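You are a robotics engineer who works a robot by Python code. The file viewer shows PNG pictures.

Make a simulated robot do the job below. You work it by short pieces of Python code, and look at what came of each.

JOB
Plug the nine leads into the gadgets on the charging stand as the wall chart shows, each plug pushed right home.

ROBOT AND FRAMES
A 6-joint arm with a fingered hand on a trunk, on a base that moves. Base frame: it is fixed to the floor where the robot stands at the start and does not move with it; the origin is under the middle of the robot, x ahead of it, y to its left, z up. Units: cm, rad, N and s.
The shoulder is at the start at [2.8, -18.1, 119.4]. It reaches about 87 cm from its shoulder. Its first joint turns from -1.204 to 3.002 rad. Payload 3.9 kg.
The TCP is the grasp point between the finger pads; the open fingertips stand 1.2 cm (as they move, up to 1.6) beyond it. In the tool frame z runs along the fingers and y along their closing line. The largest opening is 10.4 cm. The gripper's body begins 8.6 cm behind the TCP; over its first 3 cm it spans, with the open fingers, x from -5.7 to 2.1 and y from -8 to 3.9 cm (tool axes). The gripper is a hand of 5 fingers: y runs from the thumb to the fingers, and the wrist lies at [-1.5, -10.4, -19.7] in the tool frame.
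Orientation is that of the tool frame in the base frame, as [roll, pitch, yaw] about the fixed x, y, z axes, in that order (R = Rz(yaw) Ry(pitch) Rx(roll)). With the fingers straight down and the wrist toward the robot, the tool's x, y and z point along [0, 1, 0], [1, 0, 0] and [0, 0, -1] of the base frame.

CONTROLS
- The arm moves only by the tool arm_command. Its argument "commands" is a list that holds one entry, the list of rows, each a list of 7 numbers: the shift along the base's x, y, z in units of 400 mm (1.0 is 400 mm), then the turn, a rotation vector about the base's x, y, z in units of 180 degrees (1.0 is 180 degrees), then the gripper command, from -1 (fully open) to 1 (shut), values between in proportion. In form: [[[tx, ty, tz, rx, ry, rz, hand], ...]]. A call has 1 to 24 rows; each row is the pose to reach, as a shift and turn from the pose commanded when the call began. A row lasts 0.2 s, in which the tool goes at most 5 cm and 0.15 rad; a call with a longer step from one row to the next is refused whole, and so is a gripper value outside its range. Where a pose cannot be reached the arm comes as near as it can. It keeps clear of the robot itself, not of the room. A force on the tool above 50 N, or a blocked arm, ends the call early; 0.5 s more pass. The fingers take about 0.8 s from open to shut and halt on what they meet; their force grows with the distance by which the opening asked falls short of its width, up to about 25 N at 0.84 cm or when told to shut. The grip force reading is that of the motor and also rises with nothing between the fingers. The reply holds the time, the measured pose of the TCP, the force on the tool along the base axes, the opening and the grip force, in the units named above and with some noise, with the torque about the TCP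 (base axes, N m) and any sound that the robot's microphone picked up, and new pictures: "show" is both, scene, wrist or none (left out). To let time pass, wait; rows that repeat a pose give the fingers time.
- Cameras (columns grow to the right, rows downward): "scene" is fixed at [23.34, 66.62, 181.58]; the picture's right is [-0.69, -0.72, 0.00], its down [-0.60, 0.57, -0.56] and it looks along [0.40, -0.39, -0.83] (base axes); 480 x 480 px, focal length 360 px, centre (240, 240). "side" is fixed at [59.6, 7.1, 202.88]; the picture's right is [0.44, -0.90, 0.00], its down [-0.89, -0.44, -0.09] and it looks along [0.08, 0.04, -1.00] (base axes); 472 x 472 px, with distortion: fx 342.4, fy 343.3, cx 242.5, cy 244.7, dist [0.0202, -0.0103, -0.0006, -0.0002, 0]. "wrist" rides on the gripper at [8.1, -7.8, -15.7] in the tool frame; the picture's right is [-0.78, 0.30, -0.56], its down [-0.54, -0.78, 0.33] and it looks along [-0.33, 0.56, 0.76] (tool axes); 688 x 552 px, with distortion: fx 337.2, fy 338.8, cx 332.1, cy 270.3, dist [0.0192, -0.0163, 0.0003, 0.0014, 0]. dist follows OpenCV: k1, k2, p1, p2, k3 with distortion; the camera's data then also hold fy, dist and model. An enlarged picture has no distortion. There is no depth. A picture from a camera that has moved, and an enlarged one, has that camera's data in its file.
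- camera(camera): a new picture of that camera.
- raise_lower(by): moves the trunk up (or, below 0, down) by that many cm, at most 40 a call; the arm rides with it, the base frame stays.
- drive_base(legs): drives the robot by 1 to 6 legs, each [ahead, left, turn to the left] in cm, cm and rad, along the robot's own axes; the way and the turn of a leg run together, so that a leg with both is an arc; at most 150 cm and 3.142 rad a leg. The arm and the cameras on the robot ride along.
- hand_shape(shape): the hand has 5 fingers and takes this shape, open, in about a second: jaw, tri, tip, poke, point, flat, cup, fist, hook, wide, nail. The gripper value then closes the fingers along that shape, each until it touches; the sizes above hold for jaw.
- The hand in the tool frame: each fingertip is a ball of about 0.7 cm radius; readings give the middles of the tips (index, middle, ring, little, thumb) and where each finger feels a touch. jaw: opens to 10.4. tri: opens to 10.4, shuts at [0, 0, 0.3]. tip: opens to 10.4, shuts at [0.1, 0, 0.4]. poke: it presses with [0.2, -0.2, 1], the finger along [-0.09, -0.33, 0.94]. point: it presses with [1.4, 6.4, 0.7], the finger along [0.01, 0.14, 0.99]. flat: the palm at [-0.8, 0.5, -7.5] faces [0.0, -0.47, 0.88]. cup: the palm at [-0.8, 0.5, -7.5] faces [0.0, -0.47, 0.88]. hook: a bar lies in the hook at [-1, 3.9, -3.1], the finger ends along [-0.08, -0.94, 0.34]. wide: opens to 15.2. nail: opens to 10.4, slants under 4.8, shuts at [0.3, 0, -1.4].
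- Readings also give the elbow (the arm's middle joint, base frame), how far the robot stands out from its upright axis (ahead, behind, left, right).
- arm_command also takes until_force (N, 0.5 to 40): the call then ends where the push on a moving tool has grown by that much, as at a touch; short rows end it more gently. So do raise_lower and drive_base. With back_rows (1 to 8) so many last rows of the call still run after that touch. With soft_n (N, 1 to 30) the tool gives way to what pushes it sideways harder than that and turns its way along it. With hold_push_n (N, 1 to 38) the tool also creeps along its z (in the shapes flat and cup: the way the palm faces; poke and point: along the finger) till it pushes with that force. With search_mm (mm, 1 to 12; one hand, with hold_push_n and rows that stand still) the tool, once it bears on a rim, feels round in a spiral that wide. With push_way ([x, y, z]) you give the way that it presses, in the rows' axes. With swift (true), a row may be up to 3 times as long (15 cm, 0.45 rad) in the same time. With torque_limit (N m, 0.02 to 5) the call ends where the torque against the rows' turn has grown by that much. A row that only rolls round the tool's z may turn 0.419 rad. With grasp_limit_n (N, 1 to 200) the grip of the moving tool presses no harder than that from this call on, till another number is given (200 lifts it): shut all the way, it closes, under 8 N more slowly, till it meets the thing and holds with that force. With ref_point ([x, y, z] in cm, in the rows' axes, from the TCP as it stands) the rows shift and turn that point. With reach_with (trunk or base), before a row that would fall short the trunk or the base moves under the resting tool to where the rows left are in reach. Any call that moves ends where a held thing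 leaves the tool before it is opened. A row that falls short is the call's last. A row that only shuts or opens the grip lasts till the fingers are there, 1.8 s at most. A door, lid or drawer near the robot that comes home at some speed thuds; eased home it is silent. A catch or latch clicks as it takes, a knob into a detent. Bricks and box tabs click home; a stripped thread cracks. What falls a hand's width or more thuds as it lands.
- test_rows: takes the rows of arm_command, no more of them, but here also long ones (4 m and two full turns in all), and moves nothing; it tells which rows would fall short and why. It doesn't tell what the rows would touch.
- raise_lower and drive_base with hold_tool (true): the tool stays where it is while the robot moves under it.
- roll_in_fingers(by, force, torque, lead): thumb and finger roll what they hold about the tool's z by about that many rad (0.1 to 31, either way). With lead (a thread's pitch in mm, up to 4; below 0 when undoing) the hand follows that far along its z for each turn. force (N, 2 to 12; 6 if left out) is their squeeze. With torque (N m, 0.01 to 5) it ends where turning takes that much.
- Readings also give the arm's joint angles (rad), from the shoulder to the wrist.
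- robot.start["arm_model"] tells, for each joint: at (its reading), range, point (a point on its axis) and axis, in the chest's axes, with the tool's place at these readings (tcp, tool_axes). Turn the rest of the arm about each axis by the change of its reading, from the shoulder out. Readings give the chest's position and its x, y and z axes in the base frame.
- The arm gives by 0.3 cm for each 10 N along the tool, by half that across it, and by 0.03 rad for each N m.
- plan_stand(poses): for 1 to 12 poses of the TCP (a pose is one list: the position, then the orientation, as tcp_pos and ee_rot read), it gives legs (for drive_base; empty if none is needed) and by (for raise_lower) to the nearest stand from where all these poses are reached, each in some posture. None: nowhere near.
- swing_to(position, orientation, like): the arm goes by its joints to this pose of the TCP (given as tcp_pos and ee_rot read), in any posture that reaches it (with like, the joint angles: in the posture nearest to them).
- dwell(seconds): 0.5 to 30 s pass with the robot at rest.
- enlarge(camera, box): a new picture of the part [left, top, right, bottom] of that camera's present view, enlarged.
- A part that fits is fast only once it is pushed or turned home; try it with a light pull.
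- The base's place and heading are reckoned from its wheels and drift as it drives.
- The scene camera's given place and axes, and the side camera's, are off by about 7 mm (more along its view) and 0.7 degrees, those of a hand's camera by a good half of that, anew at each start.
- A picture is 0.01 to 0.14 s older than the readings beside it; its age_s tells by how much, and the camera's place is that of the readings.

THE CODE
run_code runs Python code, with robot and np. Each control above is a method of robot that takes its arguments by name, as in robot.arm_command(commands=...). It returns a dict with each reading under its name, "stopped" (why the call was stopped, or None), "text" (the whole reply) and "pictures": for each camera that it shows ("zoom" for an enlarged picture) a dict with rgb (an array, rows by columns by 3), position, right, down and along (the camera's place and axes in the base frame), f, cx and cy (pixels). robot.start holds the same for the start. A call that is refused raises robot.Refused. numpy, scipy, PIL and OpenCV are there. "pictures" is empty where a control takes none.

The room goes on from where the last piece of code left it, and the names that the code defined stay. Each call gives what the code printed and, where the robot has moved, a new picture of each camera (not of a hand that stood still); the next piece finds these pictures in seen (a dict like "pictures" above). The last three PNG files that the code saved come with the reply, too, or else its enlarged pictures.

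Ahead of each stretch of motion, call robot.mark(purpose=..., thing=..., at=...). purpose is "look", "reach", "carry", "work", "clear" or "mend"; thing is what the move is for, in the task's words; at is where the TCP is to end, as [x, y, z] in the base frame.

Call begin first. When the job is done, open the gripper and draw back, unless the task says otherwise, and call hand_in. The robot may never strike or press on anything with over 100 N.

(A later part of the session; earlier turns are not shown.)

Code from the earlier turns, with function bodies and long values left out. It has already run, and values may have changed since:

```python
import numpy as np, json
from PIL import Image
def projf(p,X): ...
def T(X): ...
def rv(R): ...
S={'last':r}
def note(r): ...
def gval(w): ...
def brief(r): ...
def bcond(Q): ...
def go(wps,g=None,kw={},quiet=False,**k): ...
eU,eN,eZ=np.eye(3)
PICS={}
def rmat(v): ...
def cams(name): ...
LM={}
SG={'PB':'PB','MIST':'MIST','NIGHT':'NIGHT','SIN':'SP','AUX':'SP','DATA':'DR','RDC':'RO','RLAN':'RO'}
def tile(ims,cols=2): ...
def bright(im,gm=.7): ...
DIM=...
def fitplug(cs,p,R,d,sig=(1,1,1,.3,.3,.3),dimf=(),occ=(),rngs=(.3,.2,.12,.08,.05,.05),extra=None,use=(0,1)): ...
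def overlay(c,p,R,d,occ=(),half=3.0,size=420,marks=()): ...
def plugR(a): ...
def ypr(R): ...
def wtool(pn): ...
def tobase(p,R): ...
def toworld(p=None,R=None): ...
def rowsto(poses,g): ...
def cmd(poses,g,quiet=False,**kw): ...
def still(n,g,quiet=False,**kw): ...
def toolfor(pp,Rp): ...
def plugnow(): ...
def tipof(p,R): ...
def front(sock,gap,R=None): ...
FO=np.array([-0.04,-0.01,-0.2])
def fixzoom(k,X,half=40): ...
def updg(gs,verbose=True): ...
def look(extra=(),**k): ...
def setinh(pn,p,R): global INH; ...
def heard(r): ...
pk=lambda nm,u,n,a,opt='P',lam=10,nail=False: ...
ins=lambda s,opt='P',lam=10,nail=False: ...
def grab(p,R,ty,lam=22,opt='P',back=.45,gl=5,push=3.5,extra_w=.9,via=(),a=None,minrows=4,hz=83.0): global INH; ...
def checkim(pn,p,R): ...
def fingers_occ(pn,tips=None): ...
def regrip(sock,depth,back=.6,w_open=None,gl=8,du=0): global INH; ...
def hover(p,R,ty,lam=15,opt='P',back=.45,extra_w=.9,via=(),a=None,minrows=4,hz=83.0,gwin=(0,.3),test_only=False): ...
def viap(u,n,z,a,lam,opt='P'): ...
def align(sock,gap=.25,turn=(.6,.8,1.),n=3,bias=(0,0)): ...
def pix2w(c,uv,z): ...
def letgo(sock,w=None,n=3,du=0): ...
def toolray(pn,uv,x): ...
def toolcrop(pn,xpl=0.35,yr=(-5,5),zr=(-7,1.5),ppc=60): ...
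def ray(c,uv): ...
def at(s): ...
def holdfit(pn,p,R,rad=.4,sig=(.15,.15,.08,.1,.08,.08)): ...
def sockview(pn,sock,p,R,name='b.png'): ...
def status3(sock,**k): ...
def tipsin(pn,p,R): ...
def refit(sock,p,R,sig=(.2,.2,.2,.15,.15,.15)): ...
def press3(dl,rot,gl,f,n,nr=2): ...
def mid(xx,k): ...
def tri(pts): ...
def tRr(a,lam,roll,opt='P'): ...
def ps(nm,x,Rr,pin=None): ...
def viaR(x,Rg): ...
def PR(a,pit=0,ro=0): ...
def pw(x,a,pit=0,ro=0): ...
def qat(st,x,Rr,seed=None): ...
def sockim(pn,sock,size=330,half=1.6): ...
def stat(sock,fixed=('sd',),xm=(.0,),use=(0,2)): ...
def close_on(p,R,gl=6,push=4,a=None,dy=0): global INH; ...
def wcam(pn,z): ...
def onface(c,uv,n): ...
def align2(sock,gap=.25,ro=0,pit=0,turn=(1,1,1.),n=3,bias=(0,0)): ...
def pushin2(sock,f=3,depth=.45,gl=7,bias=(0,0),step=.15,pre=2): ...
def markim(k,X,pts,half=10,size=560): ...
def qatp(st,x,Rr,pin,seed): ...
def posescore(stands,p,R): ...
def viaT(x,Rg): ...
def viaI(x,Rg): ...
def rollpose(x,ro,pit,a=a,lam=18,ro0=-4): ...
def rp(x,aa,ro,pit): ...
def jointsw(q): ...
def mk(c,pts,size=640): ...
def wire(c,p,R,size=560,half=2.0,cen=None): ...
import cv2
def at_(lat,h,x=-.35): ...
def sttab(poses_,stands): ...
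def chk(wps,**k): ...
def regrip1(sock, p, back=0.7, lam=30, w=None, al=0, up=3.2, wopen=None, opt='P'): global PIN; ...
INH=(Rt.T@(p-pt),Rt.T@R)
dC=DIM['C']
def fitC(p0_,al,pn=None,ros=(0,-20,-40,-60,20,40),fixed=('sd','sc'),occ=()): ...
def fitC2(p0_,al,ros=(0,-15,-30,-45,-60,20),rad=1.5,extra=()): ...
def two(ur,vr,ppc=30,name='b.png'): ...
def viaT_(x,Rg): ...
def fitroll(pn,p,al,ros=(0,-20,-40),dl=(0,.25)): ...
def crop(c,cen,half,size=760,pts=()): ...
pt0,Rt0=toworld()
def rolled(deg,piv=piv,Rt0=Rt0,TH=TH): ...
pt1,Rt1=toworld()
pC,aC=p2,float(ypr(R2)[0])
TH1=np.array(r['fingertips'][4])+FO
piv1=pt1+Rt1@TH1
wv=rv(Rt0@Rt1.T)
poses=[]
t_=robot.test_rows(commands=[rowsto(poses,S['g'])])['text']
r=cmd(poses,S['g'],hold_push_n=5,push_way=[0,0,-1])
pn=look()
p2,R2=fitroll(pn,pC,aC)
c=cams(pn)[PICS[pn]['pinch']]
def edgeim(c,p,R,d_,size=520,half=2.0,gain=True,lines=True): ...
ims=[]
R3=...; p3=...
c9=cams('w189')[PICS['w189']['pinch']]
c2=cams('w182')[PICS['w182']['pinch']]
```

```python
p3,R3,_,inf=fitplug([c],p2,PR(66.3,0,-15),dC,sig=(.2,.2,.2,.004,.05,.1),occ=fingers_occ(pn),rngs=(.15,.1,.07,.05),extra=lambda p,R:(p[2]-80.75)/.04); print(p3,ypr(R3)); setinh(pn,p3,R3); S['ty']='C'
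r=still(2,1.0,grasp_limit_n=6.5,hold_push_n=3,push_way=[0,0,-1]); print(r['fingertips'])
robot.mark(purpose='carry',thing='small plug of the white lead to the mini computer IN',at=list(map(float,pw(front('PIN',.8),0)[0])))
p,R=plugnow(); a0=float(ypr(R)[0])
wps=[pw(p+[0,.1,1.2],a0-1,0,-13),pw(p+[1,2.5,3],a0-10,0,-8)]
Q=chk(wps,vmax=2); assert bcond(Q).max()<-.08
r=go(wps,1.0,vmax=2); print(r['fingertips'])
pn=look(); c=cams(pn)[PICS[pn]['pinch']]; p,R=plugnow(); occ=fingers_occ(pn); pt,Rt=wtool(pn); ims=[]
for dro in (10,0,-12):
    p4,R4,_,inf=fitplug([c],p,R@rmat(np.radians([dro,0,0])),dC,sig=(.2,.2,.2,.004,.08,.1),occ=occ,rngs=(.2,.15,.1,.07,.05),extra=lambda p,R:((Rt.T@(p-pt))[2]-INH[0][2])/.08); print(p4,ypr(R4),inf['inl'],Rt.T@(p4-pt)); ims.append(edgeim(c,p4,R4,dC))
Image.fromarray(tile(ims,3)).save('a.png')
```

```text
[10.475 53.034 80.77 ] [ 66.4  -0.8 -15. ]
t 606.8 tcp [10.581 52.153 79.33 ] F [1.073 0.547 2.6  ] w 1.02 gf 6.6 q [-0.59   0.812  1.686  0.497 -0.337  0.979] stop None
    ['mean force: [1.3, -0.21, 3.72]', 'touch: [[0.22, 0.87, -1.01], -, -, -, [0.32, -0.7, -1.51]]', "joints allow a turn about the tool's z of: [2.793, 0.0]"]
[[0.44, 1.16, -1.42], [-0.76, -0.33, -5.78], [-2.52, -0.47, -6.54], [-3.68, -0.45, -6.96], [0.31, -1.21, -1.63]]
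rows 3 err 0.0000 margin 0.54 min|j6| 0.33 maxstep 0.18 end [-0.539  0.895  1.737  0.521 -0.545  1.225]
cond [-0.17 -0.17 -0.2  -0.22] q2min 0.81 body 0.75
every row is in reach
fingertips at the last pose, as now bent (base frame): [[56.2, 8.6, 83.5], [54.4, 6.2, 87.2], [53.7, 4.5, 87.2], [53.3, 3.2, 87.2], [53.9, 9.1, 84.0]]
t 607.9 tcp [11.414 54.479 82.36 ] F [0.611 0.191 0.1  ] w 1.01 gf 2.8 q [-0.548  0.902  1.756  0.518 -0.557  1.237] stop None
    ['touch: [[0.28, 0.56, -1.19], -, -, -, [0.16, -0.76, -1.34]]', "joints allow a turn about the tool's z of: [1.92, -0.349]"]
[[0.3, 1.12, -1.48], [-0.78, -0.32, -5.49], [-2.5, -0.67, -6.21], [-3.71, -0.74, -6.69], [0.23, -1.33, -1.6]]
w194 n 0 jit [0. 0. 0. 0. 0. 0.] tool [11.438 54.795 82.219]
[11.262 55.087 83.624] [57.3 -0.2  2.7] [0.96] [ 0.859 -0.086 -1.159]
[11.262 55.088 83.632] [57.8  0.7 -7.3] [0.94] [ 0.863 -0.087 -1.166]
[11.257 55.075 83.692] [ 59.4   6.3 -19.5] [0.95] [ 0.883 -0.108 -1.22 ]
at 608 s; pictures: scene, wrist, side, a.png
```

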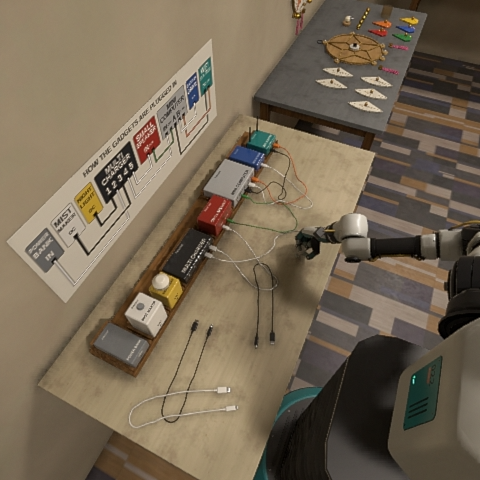

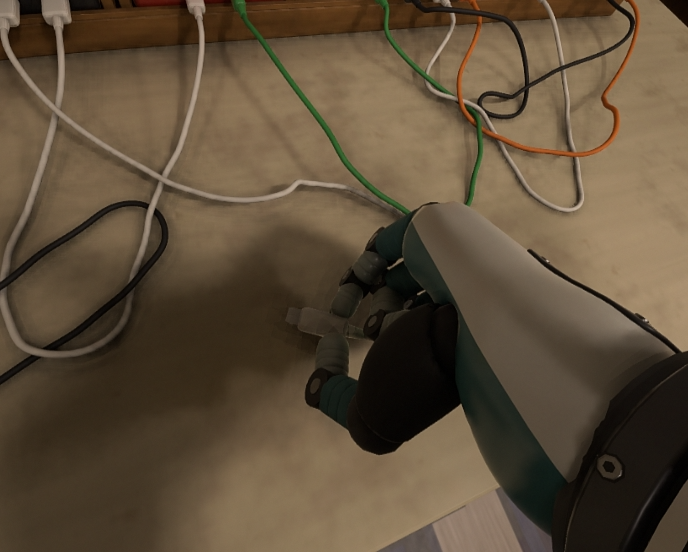

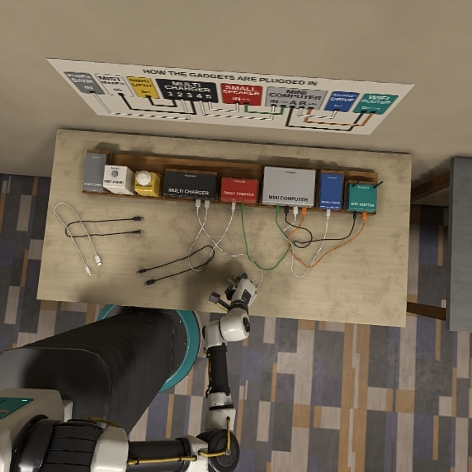

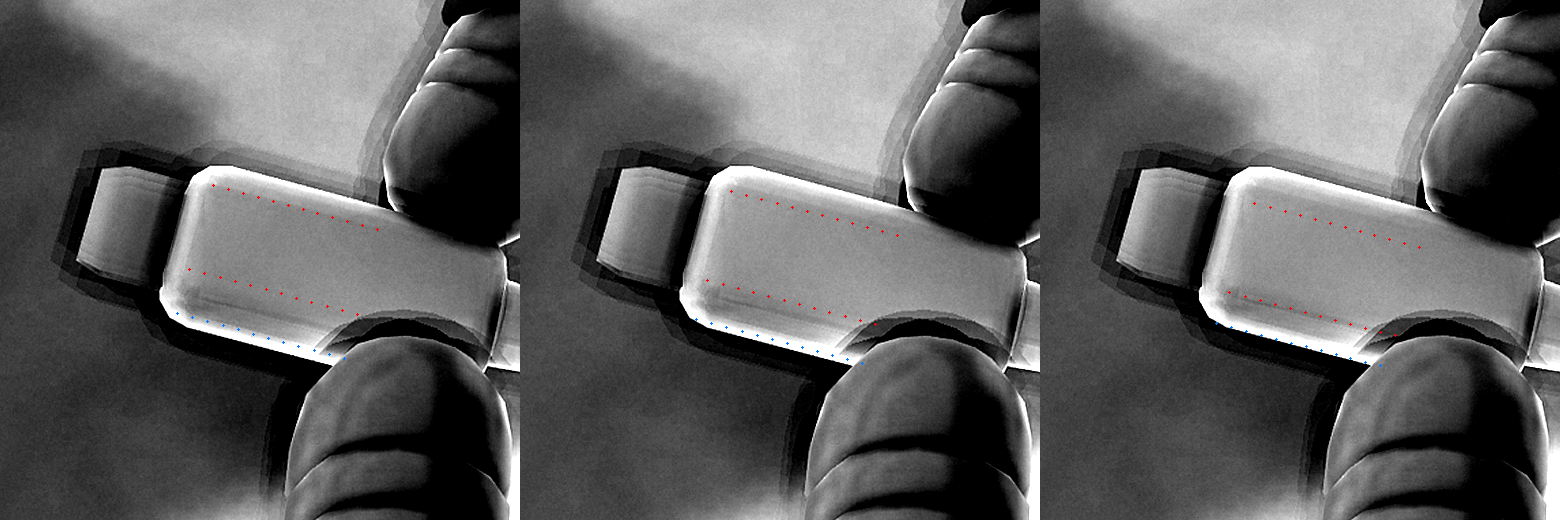

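```python
p4,R4,_,inf=fitplug([c],p,R,dC,sig=(.2,.2,.2,.004,.08,.1),occ=occ,rngs=(.2,.15,.1,.07,.05),extra=lambda p,R:((Rt.T@(p-pt))[2]-INH[0][2])/.08); setinh(pn,p4,R4)
wps=[pw([14,60,86.5],42,0,-10),pw([18,67,88],22,0,-10)]
Q=chk(wps,vmax=3); assert bcond(Q).max()<-.08
r=go(wps,1.0,vmax=3)
r=note(robot.raise_lower(by=-10,hold_tool=True)); brief(r)
pe=front('PIN',1.1)
wps=[pw([21,73.5,87.3],6,0,-8),pw(pe+[-.4,-1.5,1.2],-3,2,-6),pw(pe+[-.25,0,.25],-5,2,-4)]
Q=chk(wps,vmax=3); two((-5,36),(86,48),18)
```

```text
rows 6 err 0.0001 margin 0.61 min|j6| 0.55 maxstep 0.14 end [ 0.001  0.645  1.492  0.152 -1.041  1.581]
cond [-0.22 -0.23 -0.27 -0.31 -0.35 -0.38 -0.39] q2min 0.65 body 0.65
every row is in reach
fingertips at the last pose, as now bent (base frame): [[69.0, 6.3, 87.9], [66.2, 5.6, 91.3], [64.5, 4.7, 91.3], [63.4, 4.0, 91.3], [67.3, 8.1, 88.2]]
t 609.8 tcp [17.936 66.318 86.65 ] F [-0.166 -0.15   0.   ] w 0.96 gf 3.0 q [-0.007  0.642  1.506  0.138 -1.049  1.59 ] stop None
    ['touch: [[0.37, 0.57, -1.14], -, -, -, [0.27, -0.7, -1.41]]', "joints allow a turn about the tool's z of: [1.745, -0.873]"]
t 612.0 tcp [17.771 66.447 86.72 ] F [0.389 0.17  0.3  ] w 0.97 gf 3.0 q [-0.084  0.941  1.82   0.354 -1.244  1.77 ] stop None
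    ['touch: [[0.35, 0.6, -1.09], -, -, -, [0.28, -0.69, -1.45]]']
rows 5 err 0.0000 margin 0.63 min|j6| 1.24 maxstep 0.32 end [ 0.793  0.453  0.759 -0.128 -1.238  1.71 ]
cond [-0.21 -0.27 -0.34 -0.34 -0.26 -0.21] q2min 0.45 body 0.69
every row is in reach
fingertips at the last pose, as now bent (base frame): [[81.8, 7.4, 84.3], [79.3, 7.7, 87.9], [77.4, 7.6, 88.0], [76.2, 7.5, 88.2], [81.4, 9.7, 84.9]]
at 612 s; pictures: scene, wrist, side, b.png
```

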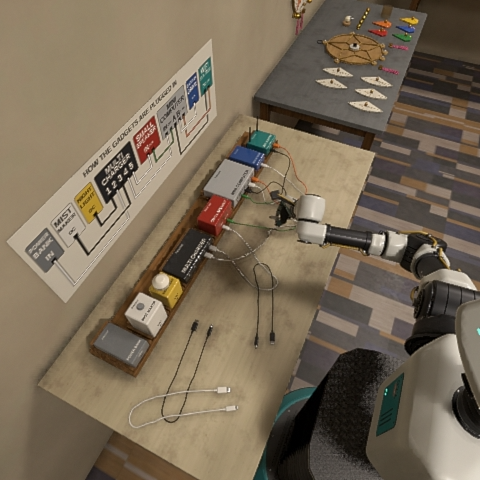

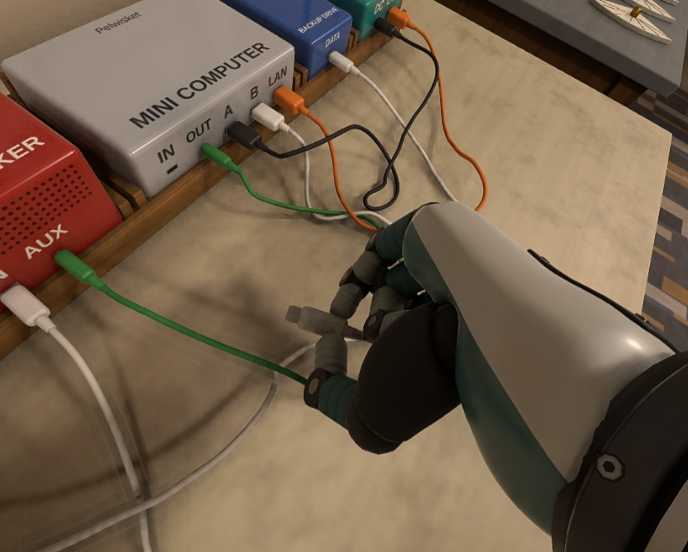

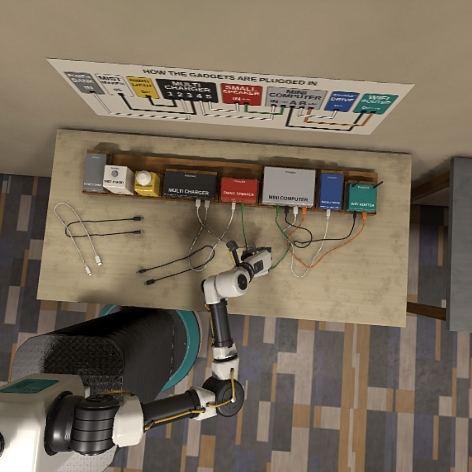

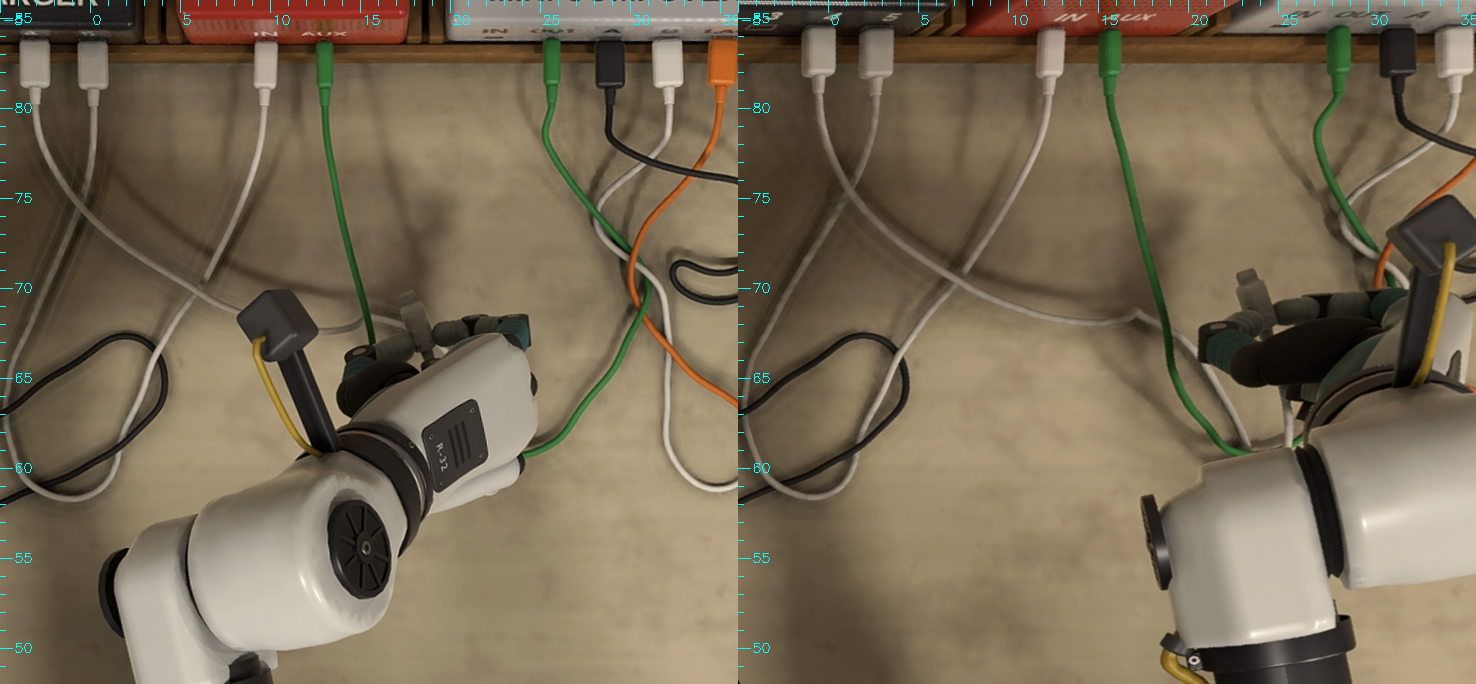

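```python
assert bcond(Q).max()<-.08
r=go(wps,1.0,vmax=3); print(r['fingertips'])
def fitfix(pn,sock,fixed=('sd',),xm=.3,rosig=.004,sdep=.1,use=(0,1)):
    # refit the held plug, keeping its roll in the hand
    pt,Rt=wtool(pn); c=cams(pn)[PICS[pn]['pinch']]; occ=fingers_occ(pn); p,R=pt+Rt@INH[0],Rt@INH[1]; d_=DIM[S['ty']]; cs_=[c]; z0=INH[0][2]
    for k_ in fixed: a_=fixzoom(k_,p); a_['xmin']=xm; cs_.append(a_)
    p,R,_,inf=fitplug(cs_,p,R,d_,sig=(.2,.25,.2,rosig,.08,.1),occ=occ,rngs=(.25,.2,.15,.1,.07,.05),use=use,extra=lambda p,R:((Rt.T@(p-pt))[2]-z0)/sdep); setinh(pn,p,R)
    print('plug',p,ypr(R),inf['inl'],'inhand',INH[0],'tips',tipsin(pn,p,R),'tip-socket',tipof(p,R)-LM['s_'+sock]['X'])
    Image.fromarray(tile([bright(overlay(x_,p,R,d_,occ,size=500,half=3)) for x_ in cs_]+[edgeim(c,p,R,d_,500)],len(cs_)+1)).save('a.png'); return p,R
updg([SG['PIN']],False); pn=look(verbose=False); p,R=fitfix(pn,'PIN'); print(LM['s_PIN']['X'])
```

```text
t 613.5 tcp [21.673 79.438 83.04 ] F [ 1.038 -2.016 -0.2  ] w 0.91 gf 5.6 q [ 0.785  0.456  0.778 -0.126 -1.253  1.71 ] stop None
    ['touch: [[0.43, 0.56, -1.01], -, -, -, [0.21, -0.65, -1.39]]', "joints allow a turn about the tool's z of: [0.175, -2.094]"]
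[[0.35, 1.18, -1.34], [-0.8, -0.18, -5.82], [-2.54, -0.42, -6.54], [-3.69, -0.42, -7.08], [0.17, -1.23, -1.64]]
plug [22.221 80.217 84.417] [-5.  -3.3 -3.9] [0.89, 0.62] inhand [ 0.806 -0.059 -1.139] tips [-0.744 -1.157 -0.167 -0.783  1.126  0.681] tip-socket [ 0.214 -0.952  0.054]
[22.177 83.124 84.251]
at 614 s; pictures: scene, wrist, side, a.png
```

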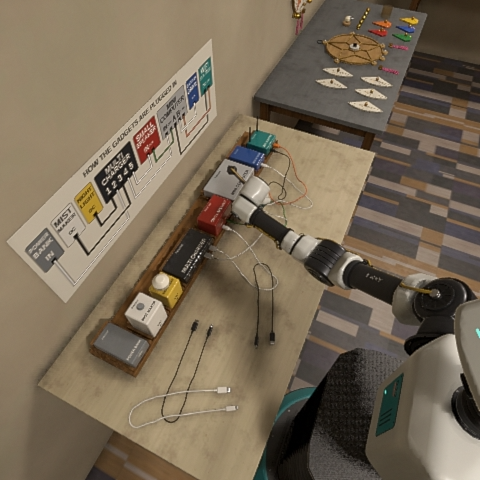

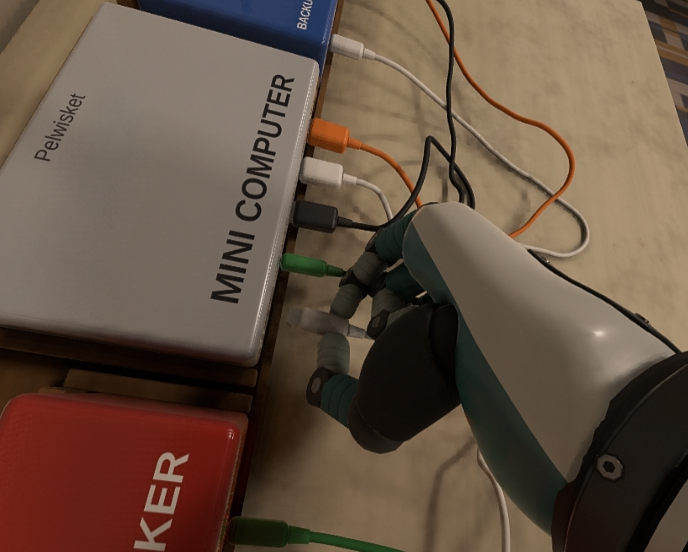

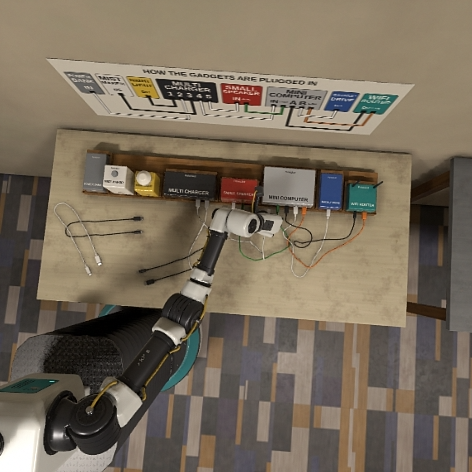

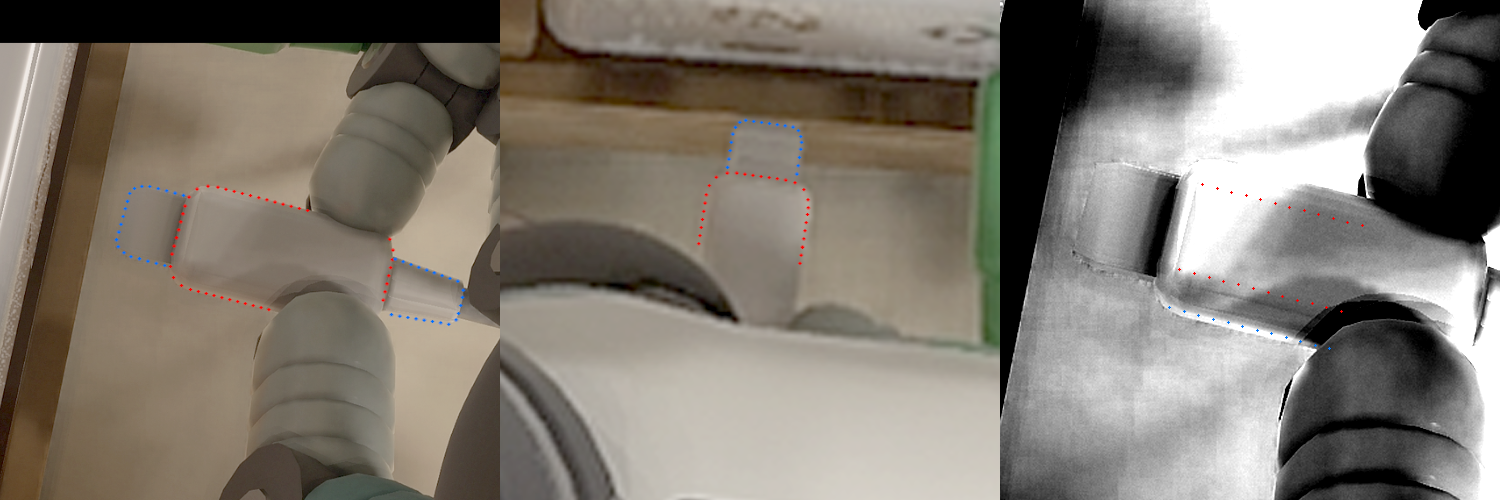

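```python
def align3(sock,gap=.25,al=0,pit=0,ro=0,n=3,bias=(0,0),**kw):
    d_=DIM[S['ty']]; p,R=plugnow(); X=LM['s_'+sock]['X']; t0=tipof(p,R); e=X-eN*gap-t0+[bias[0],0,bias[1]]; Lt=d_['L']/2+d_['ml']
    w=rv(R.T@PR(al,pit,ro)); poses=[]
    for i in range(1,n+1):
        k=min(1,i/(n-1)); k1=min(1,k*1.6); Rk=R@rmat(w*k1); poses.append(tobase(*toolfor(t0+e*[k1,k,k1]-Rk[:,0]*Lt,Rk)))
    return cmd(poses,S['g'],**kw)
robot.mark(purpose='work',thing='small white plug into the mini computer IN',at=list(map(float,pw(front('PIN',-.68),0)[0])))
r=align3('PIN',gap=.25,al=-8,pit=3,ro=-3,until_force=4)
pn=look(verbose=False); p,R=fitfix(pn,'PIN')
```

```text
t 614.5 tcp [21.202 80.158 83.05 ] F [-1.614 -2.483  1.2  ] w 0.84 gf 6.7 q [ 0.841  0.435  0.691 -0.162 -1.239  1.77 ] stop None
    ['touch: [[0.36, 0.6, -1.07], -, -, -, [0.15, -0.51, -1.42]]', "joints allow a turn about the tool's z of: [0.175, -2.094]"]
plug [21.984 80.872 84.244] [-8.3 -5.2 -3.3] [0.87, 0.58] inhand [ 0.795  0.003 -1.058] tips [-0.757 -1.115 -0.104 -0.829  1.167  0.742] tip-socket [ 0.09  -0.316 -0.185]
at 614 s; pictures: scene, wrist, side, a.png
```

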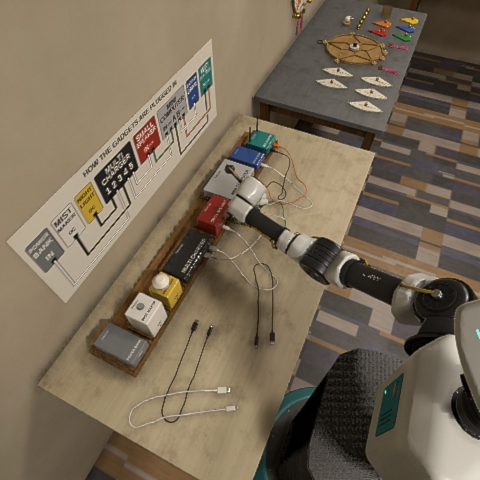

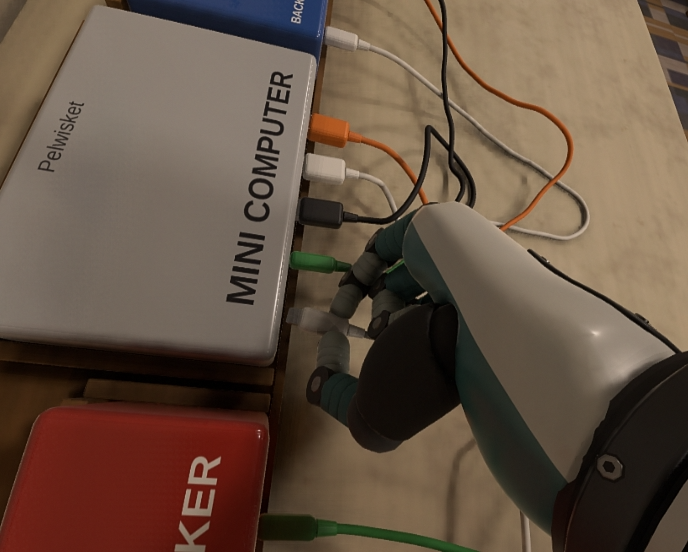

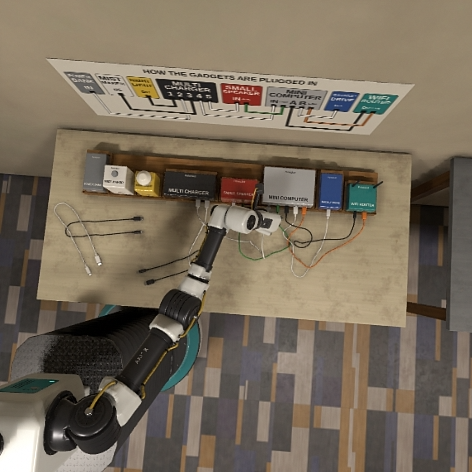

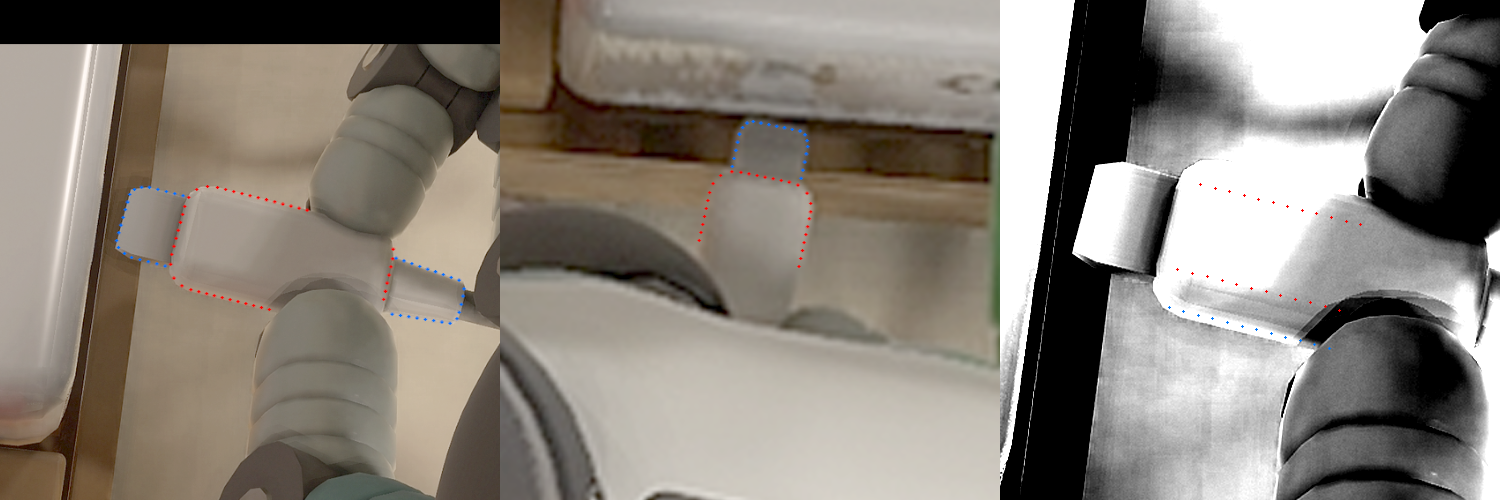

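```python
pw_,Rw=toworld(); lat=np.array([-.04,0,.1])
r=cmd([tobase(pw_+lat+[0,y,0],Rw) for y in (.05,.18,.32,.46,.6,.72)],1.0,until_force=3.5,grasp_limit_n=7); print(r['fingertips'][0],r['fingertips'][4])
pn=look(verbose=False); p,R=fitfix(pn,'PIN',use=(0,2),xm=0)
```

```text
t 616.3 tcp [21.192 80.57  83.06 ] F [-0.836 -2.143  1.6  ] w 0.84 gf 6.8 q [ 0.859  0.428  0.67  -0.173 -1.234  1.77 ] stop stopped in row 6: the force on the tool changed by as much as was asked; the commanded pose now lies on the row's line, as far along as the tool got
    ['touch: [[0.42, 0.68, -1.17], -, -, -, [0.2, -0.64, -1.44]]', "joints allow a turn about the tool's z of: [0.175, -2.094]", "stopped in row 6: the force on the tool changed by as much as was asked; the commanded pose now lies on the row's line, as far along as the tool got"]
[0.3, 1.08, -1.31] [0.17, -1.23, -1.64]
plug [21.802 81.173 84.331] [-10.2  -2.7  -3.4] [0.85, 0.76] inhand [ 0.707  0.041 -1.112] tips [-0.64  -1.    -0.097 -0.738  1.168  0.772] tip-socket [-0.026 -0.019 -0.012]
at 616 s; pictures: scene, wrist, side, a.png
```

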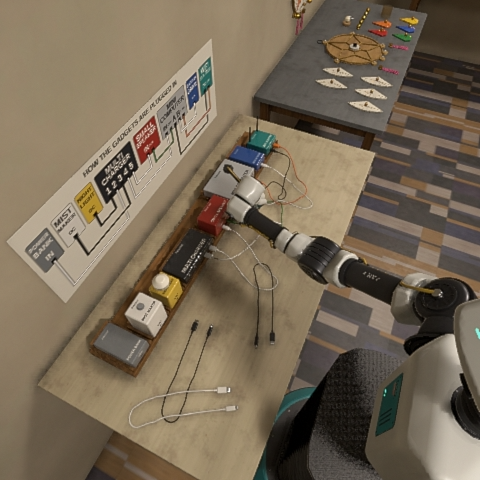

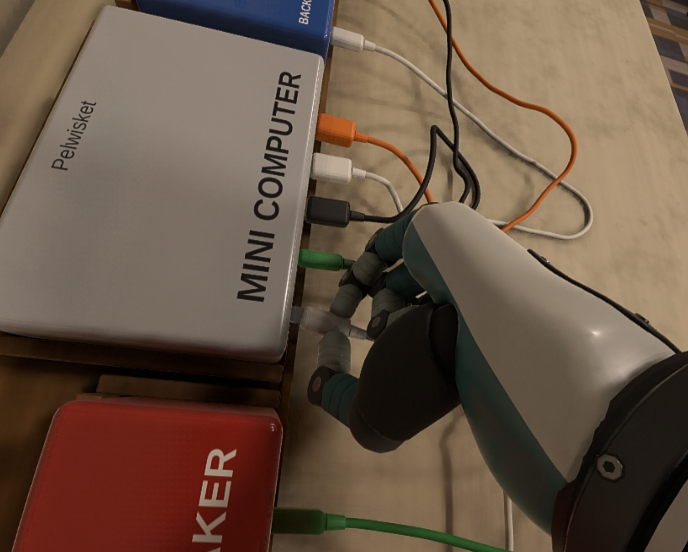

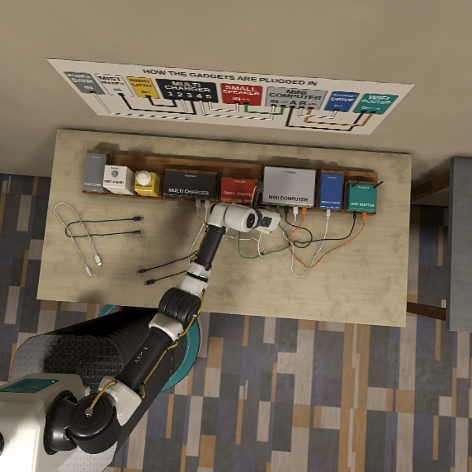

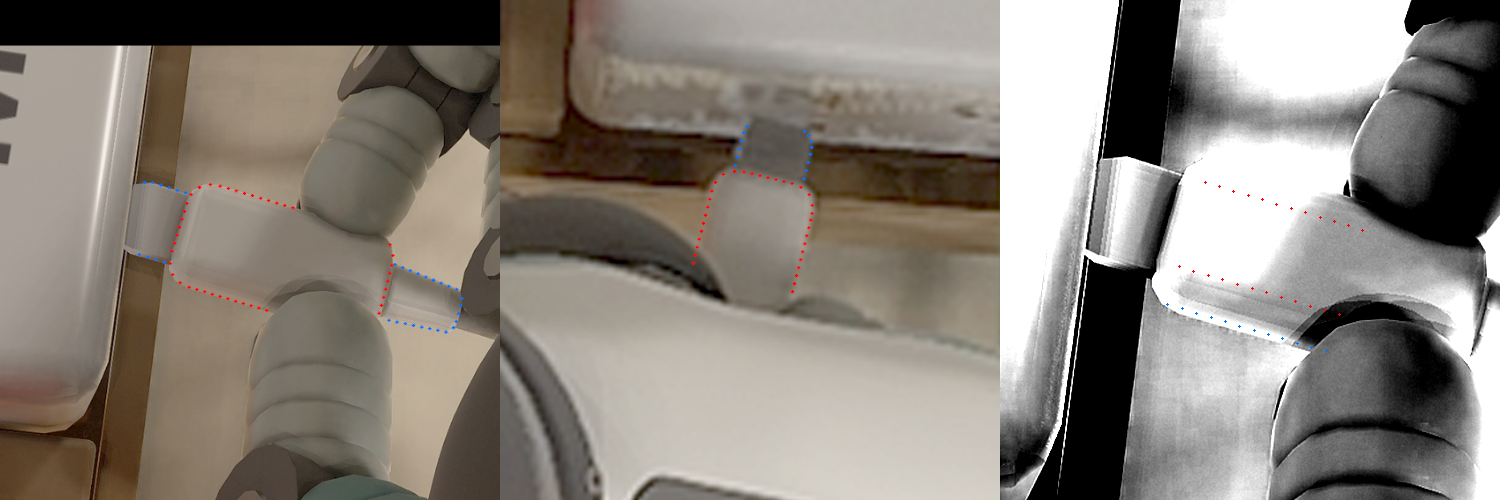

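```python
X=LM['s_PIN']['X']
pn=look(extra=[np.array([25.2,80.5,84.3]),X],verbose=False); cs_=cams(pn)
zs=fixzoom('sd',X-eN*.5); zg=fixzoom('sd',np.array([25.2,80.5,84.3])); zc=fixzoom('sc',X)
box=[X+[du_,0,dz_] for du_ in (-.42,.42) for dz_ in (-.13,.13)]
def crop1(c,cen,half,size=520,pts=(),gain=1.2):
    uv0=projf(c,np.array([cen]))[0]; s_=np.linalg.norm(projf(c,np.array([cen+np.array(c['right'])]))[0]-uv0); h=half*s_
    k=size/(2*h); M=np.array([[k,0,-k*(uv0[0]-h)],[0,k,-k*(uv0[1]-h)]]); im=cv2.warpAffine(np.clip(c['rgb'].astype(float)*gain,0,255).astype(np.uint8),M,(size,size),flags=cv2.INTER_CUBIC)
    for u_,v_ in (projf(c,np.array(pts)) if len(pts) else []): cv2.circle(im,(int(k*(u_-uv0[0]+h)),int(k*(v_-uv0[1]+h))),2,(255,0,0),-1)
    return im
Image.fromarray(tile([crop1(zs,X,1.5,pts=box),crop1(cs_[-1],X,1.5,pts=box),crop1(cs_[-2],np.array([25.2,80.5,84.3]),2.6,gain=1.6),crop1(zg,np.array([24.5,80.5,84.3]),3),crop1(zc,X,4)],3)).save('a.png')
```

```text
at 616 s; pictures: a.png
```

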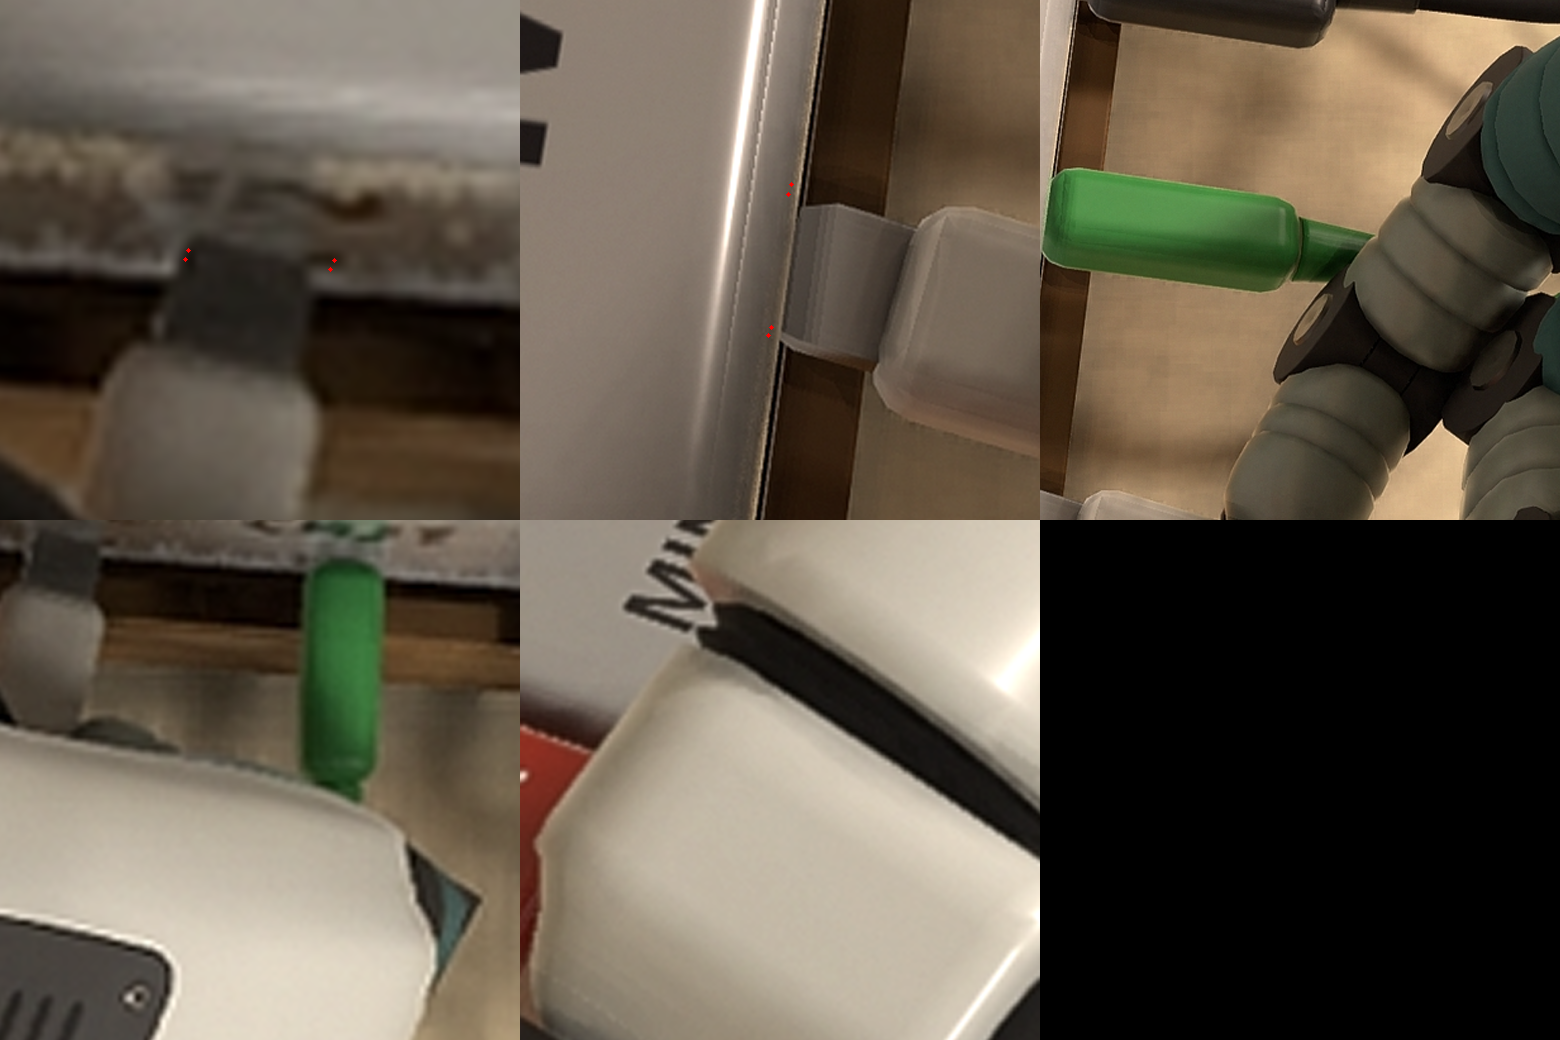

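```python
p,R=plugnow(); t0=tipof(p,R); Lt=dC['L']/2+dC['ml']; Rn=PR(-7,2.5,-2); poses=[]
for k_,off in ((.3,[0,-.2,0]),(1,[.1,-.22,.07]),(1,[.1,-.08,.07]),(1,[.1,.06,.07]),(1,[.1,.2,.07]),(1,[.1,.33,.07]),(1,[.1,.45,.07])):
    Rk=R@rmat(rv(R.T@Rn)*k_); poses.append(tobase(*toolfor(t0+off-Rk[:,0]*Lt,Rk)))
r=cmd(poses[:2],1.0,quiet=True); r=cmd(poses[2:],1.0,until_force=4); print(r['fingertips'][0],r['fingertips'][4])
def mouth(sock,hw=.42,hh=.13,nb=None):
    X=LM['s_'+sock]['X']; pn=look(extra=[X]+([nb] if nb is not None else []),verbose=False); cs_=cams(pn); box=[X+[du_,0,dz_] for du_ in (-hw,hw) for dz_ in (-hh,hh)]
    ims=[crop1(fixzoom('sd',X-eN*.5),X,1.5,pts=box),crop1(cs_[-2 if nb is not None else -1],X,1.5,pts=box)]+([crop1(cs_[-1],nb,2.6,gain=1.6)] if nb is not None else [])
    Image.fromarray(tile(ims,len(ims))).save('b.png'); return pn
pn=mouth('PIN',nb=np.array([25.2,80.5,84.3])); p,R=fitfix(pn,'PIN',use=(0,2),xm=0)
```

```text
t 618.6 tcp [21.302 80.441 83.19 ] F [-2.704 -0.877  3.9  ] w 0.74 gf 7.4 q [ 0.848  0.45   0.689 -0.108 -1.229  1.705] stop stopped in row 4: the force on the tool changed by as much as was asked; the commanded pose now lies on the row's line, as far along as the tool got
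    ['touch: [[0.48, 0.6, -1.01], -, -, -, [0.23, -0.74, -1.37]]', "joints allow a turn about the tool's z of: [0.175, -1.92]", "stopped in row 4: the force on the tool changed by as much as was asked; the commanded pose now lies on the row's line, as far along as the tool got"]
[0.41, 0.96, -1.31] [0.18, -1.21, -1.49]
plug [21.981 81.064 84.455] [-8.6 -2.4 -1.8] [0.82, 0.67] inhand [ 0.782 -0.042 -1.084] tips [-0.598 -0.988 -0.045 -0.771  1.093  0.616] tip-socket [ 0.099 -0.118  0.121]
at 619 s; pictures: scene, wrist, side, b.png, a.png
```

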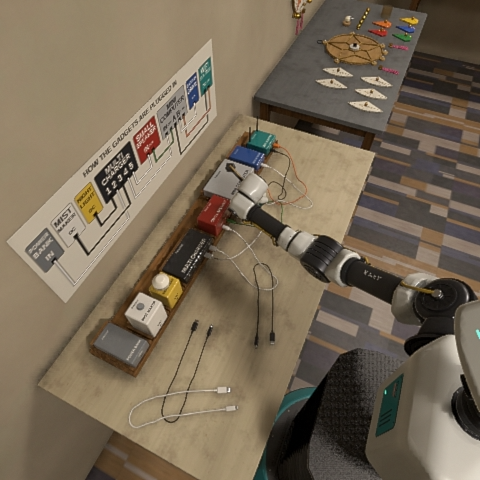

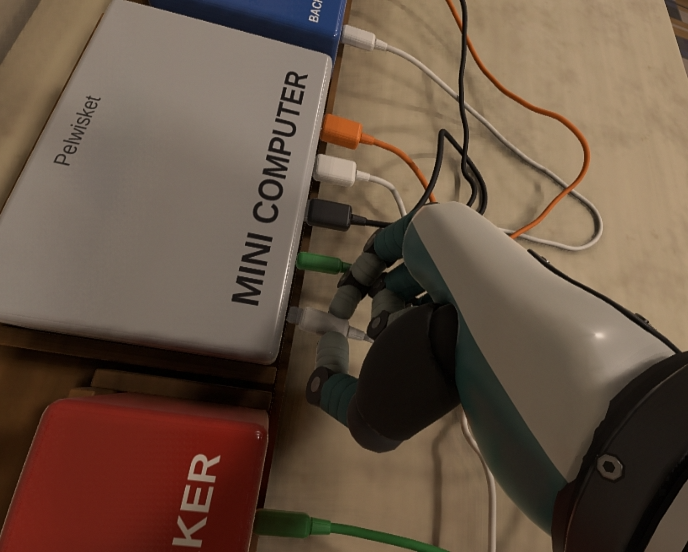

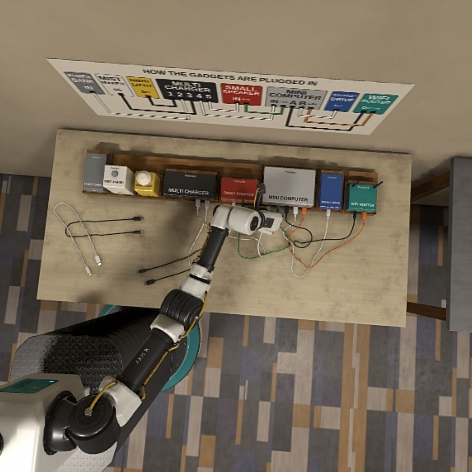

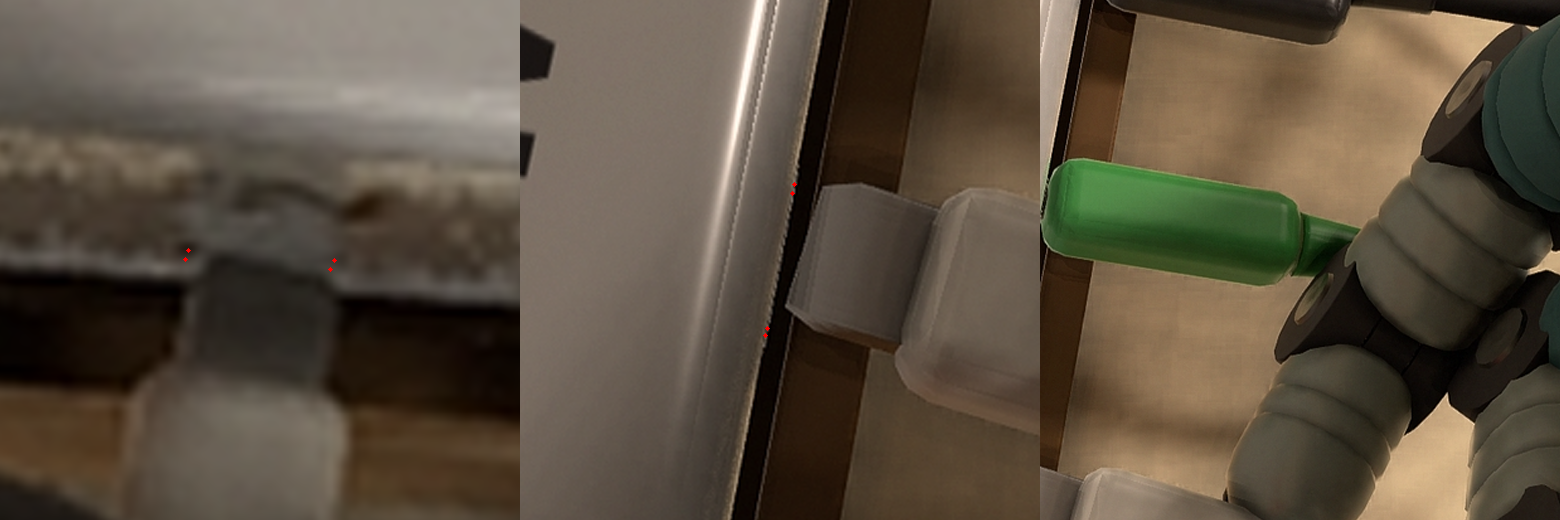

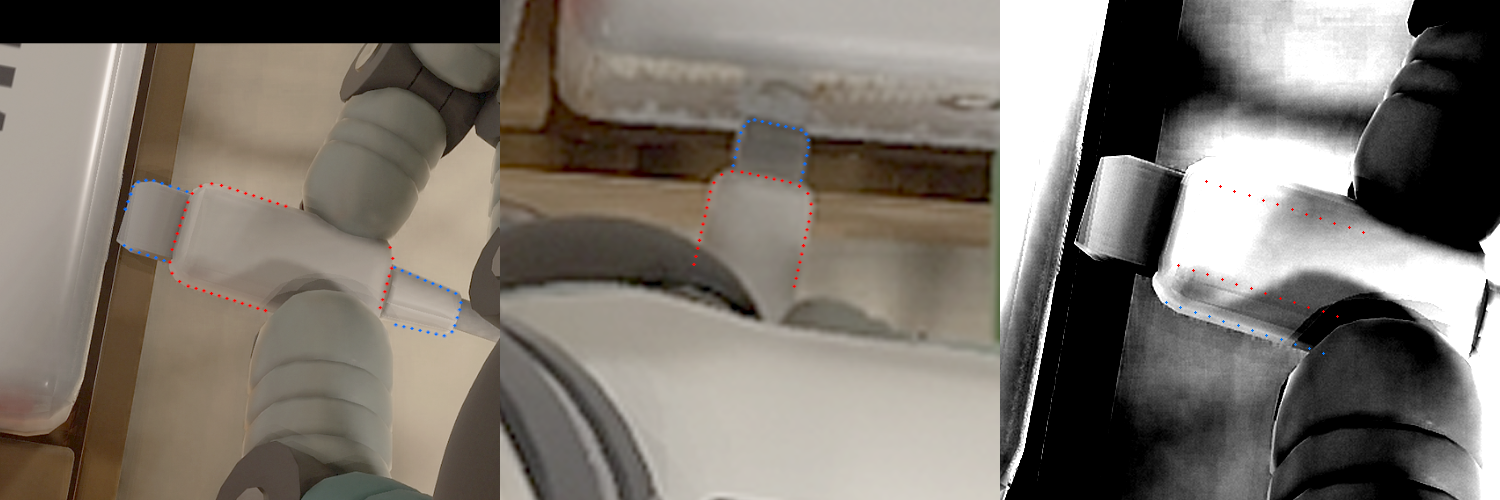

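```python
p,R=plugnow(); t0=tipof(p,R); print(ypr(R)); Rn=R@rmat(np.radians([-5,2.5,0])); poses=[]
for k_,off in ((.5,[-.03,-.12,0]),(1,[-.06,-.15,-.02]),(1,[-.06,-.05,-.02])):
    Rk=R@rmat(rv(R.T@Rn)*k_); poses.append(tobase(*toolfor(t0+off-Rk[:,0]*Lt,Rk)))
r=cmd(poses+poses[-1:]*2,1.0); print(r['fingertips'][0],r['fingertips'][4],T(r['mean force']))
pn=mouth('PIN',nb=np.array([25.2,80.5,84.3])); p,R=fitfix(pn,'PIN',use=(0,1),xm=0)
```

```text
[-8.6 -2.4 -1.8]
t 619.9 tcp [21.296 80.261 82.97 ] F [-1.004  0.177  1.6  ] w 0.76 gf 3.4 q [ 0.86   0.421  0.651 -0.223 -1.223  1.716] stop None
    ['mean force: [-1.37, 1.0, 1.45]', 'touch: [[0.39, 0.58, -0.99], -, -, -, [0.2, -0.66, -1.32]]', "joints allow a turn about the tool's z of: [0.175, -1.92]"]
[0.27, 1.11, -1.32] [0.2, -1.36, -1.5] [-1.43  -0.913  1.45 ]
plug [21.947 81.005 84.291] [-9.5 -3.9 -6.8] [0.94, 0.77] inhand [ 0.776 -0.018 -1.083] tips [-0.71  -1.105 -0.111 -0.759  1.239  0.69 ] tip-socket [ 0.094 -0.186 -0.092]
at 620 s; pictures: scene, wrist, side, b.png, a.png
```

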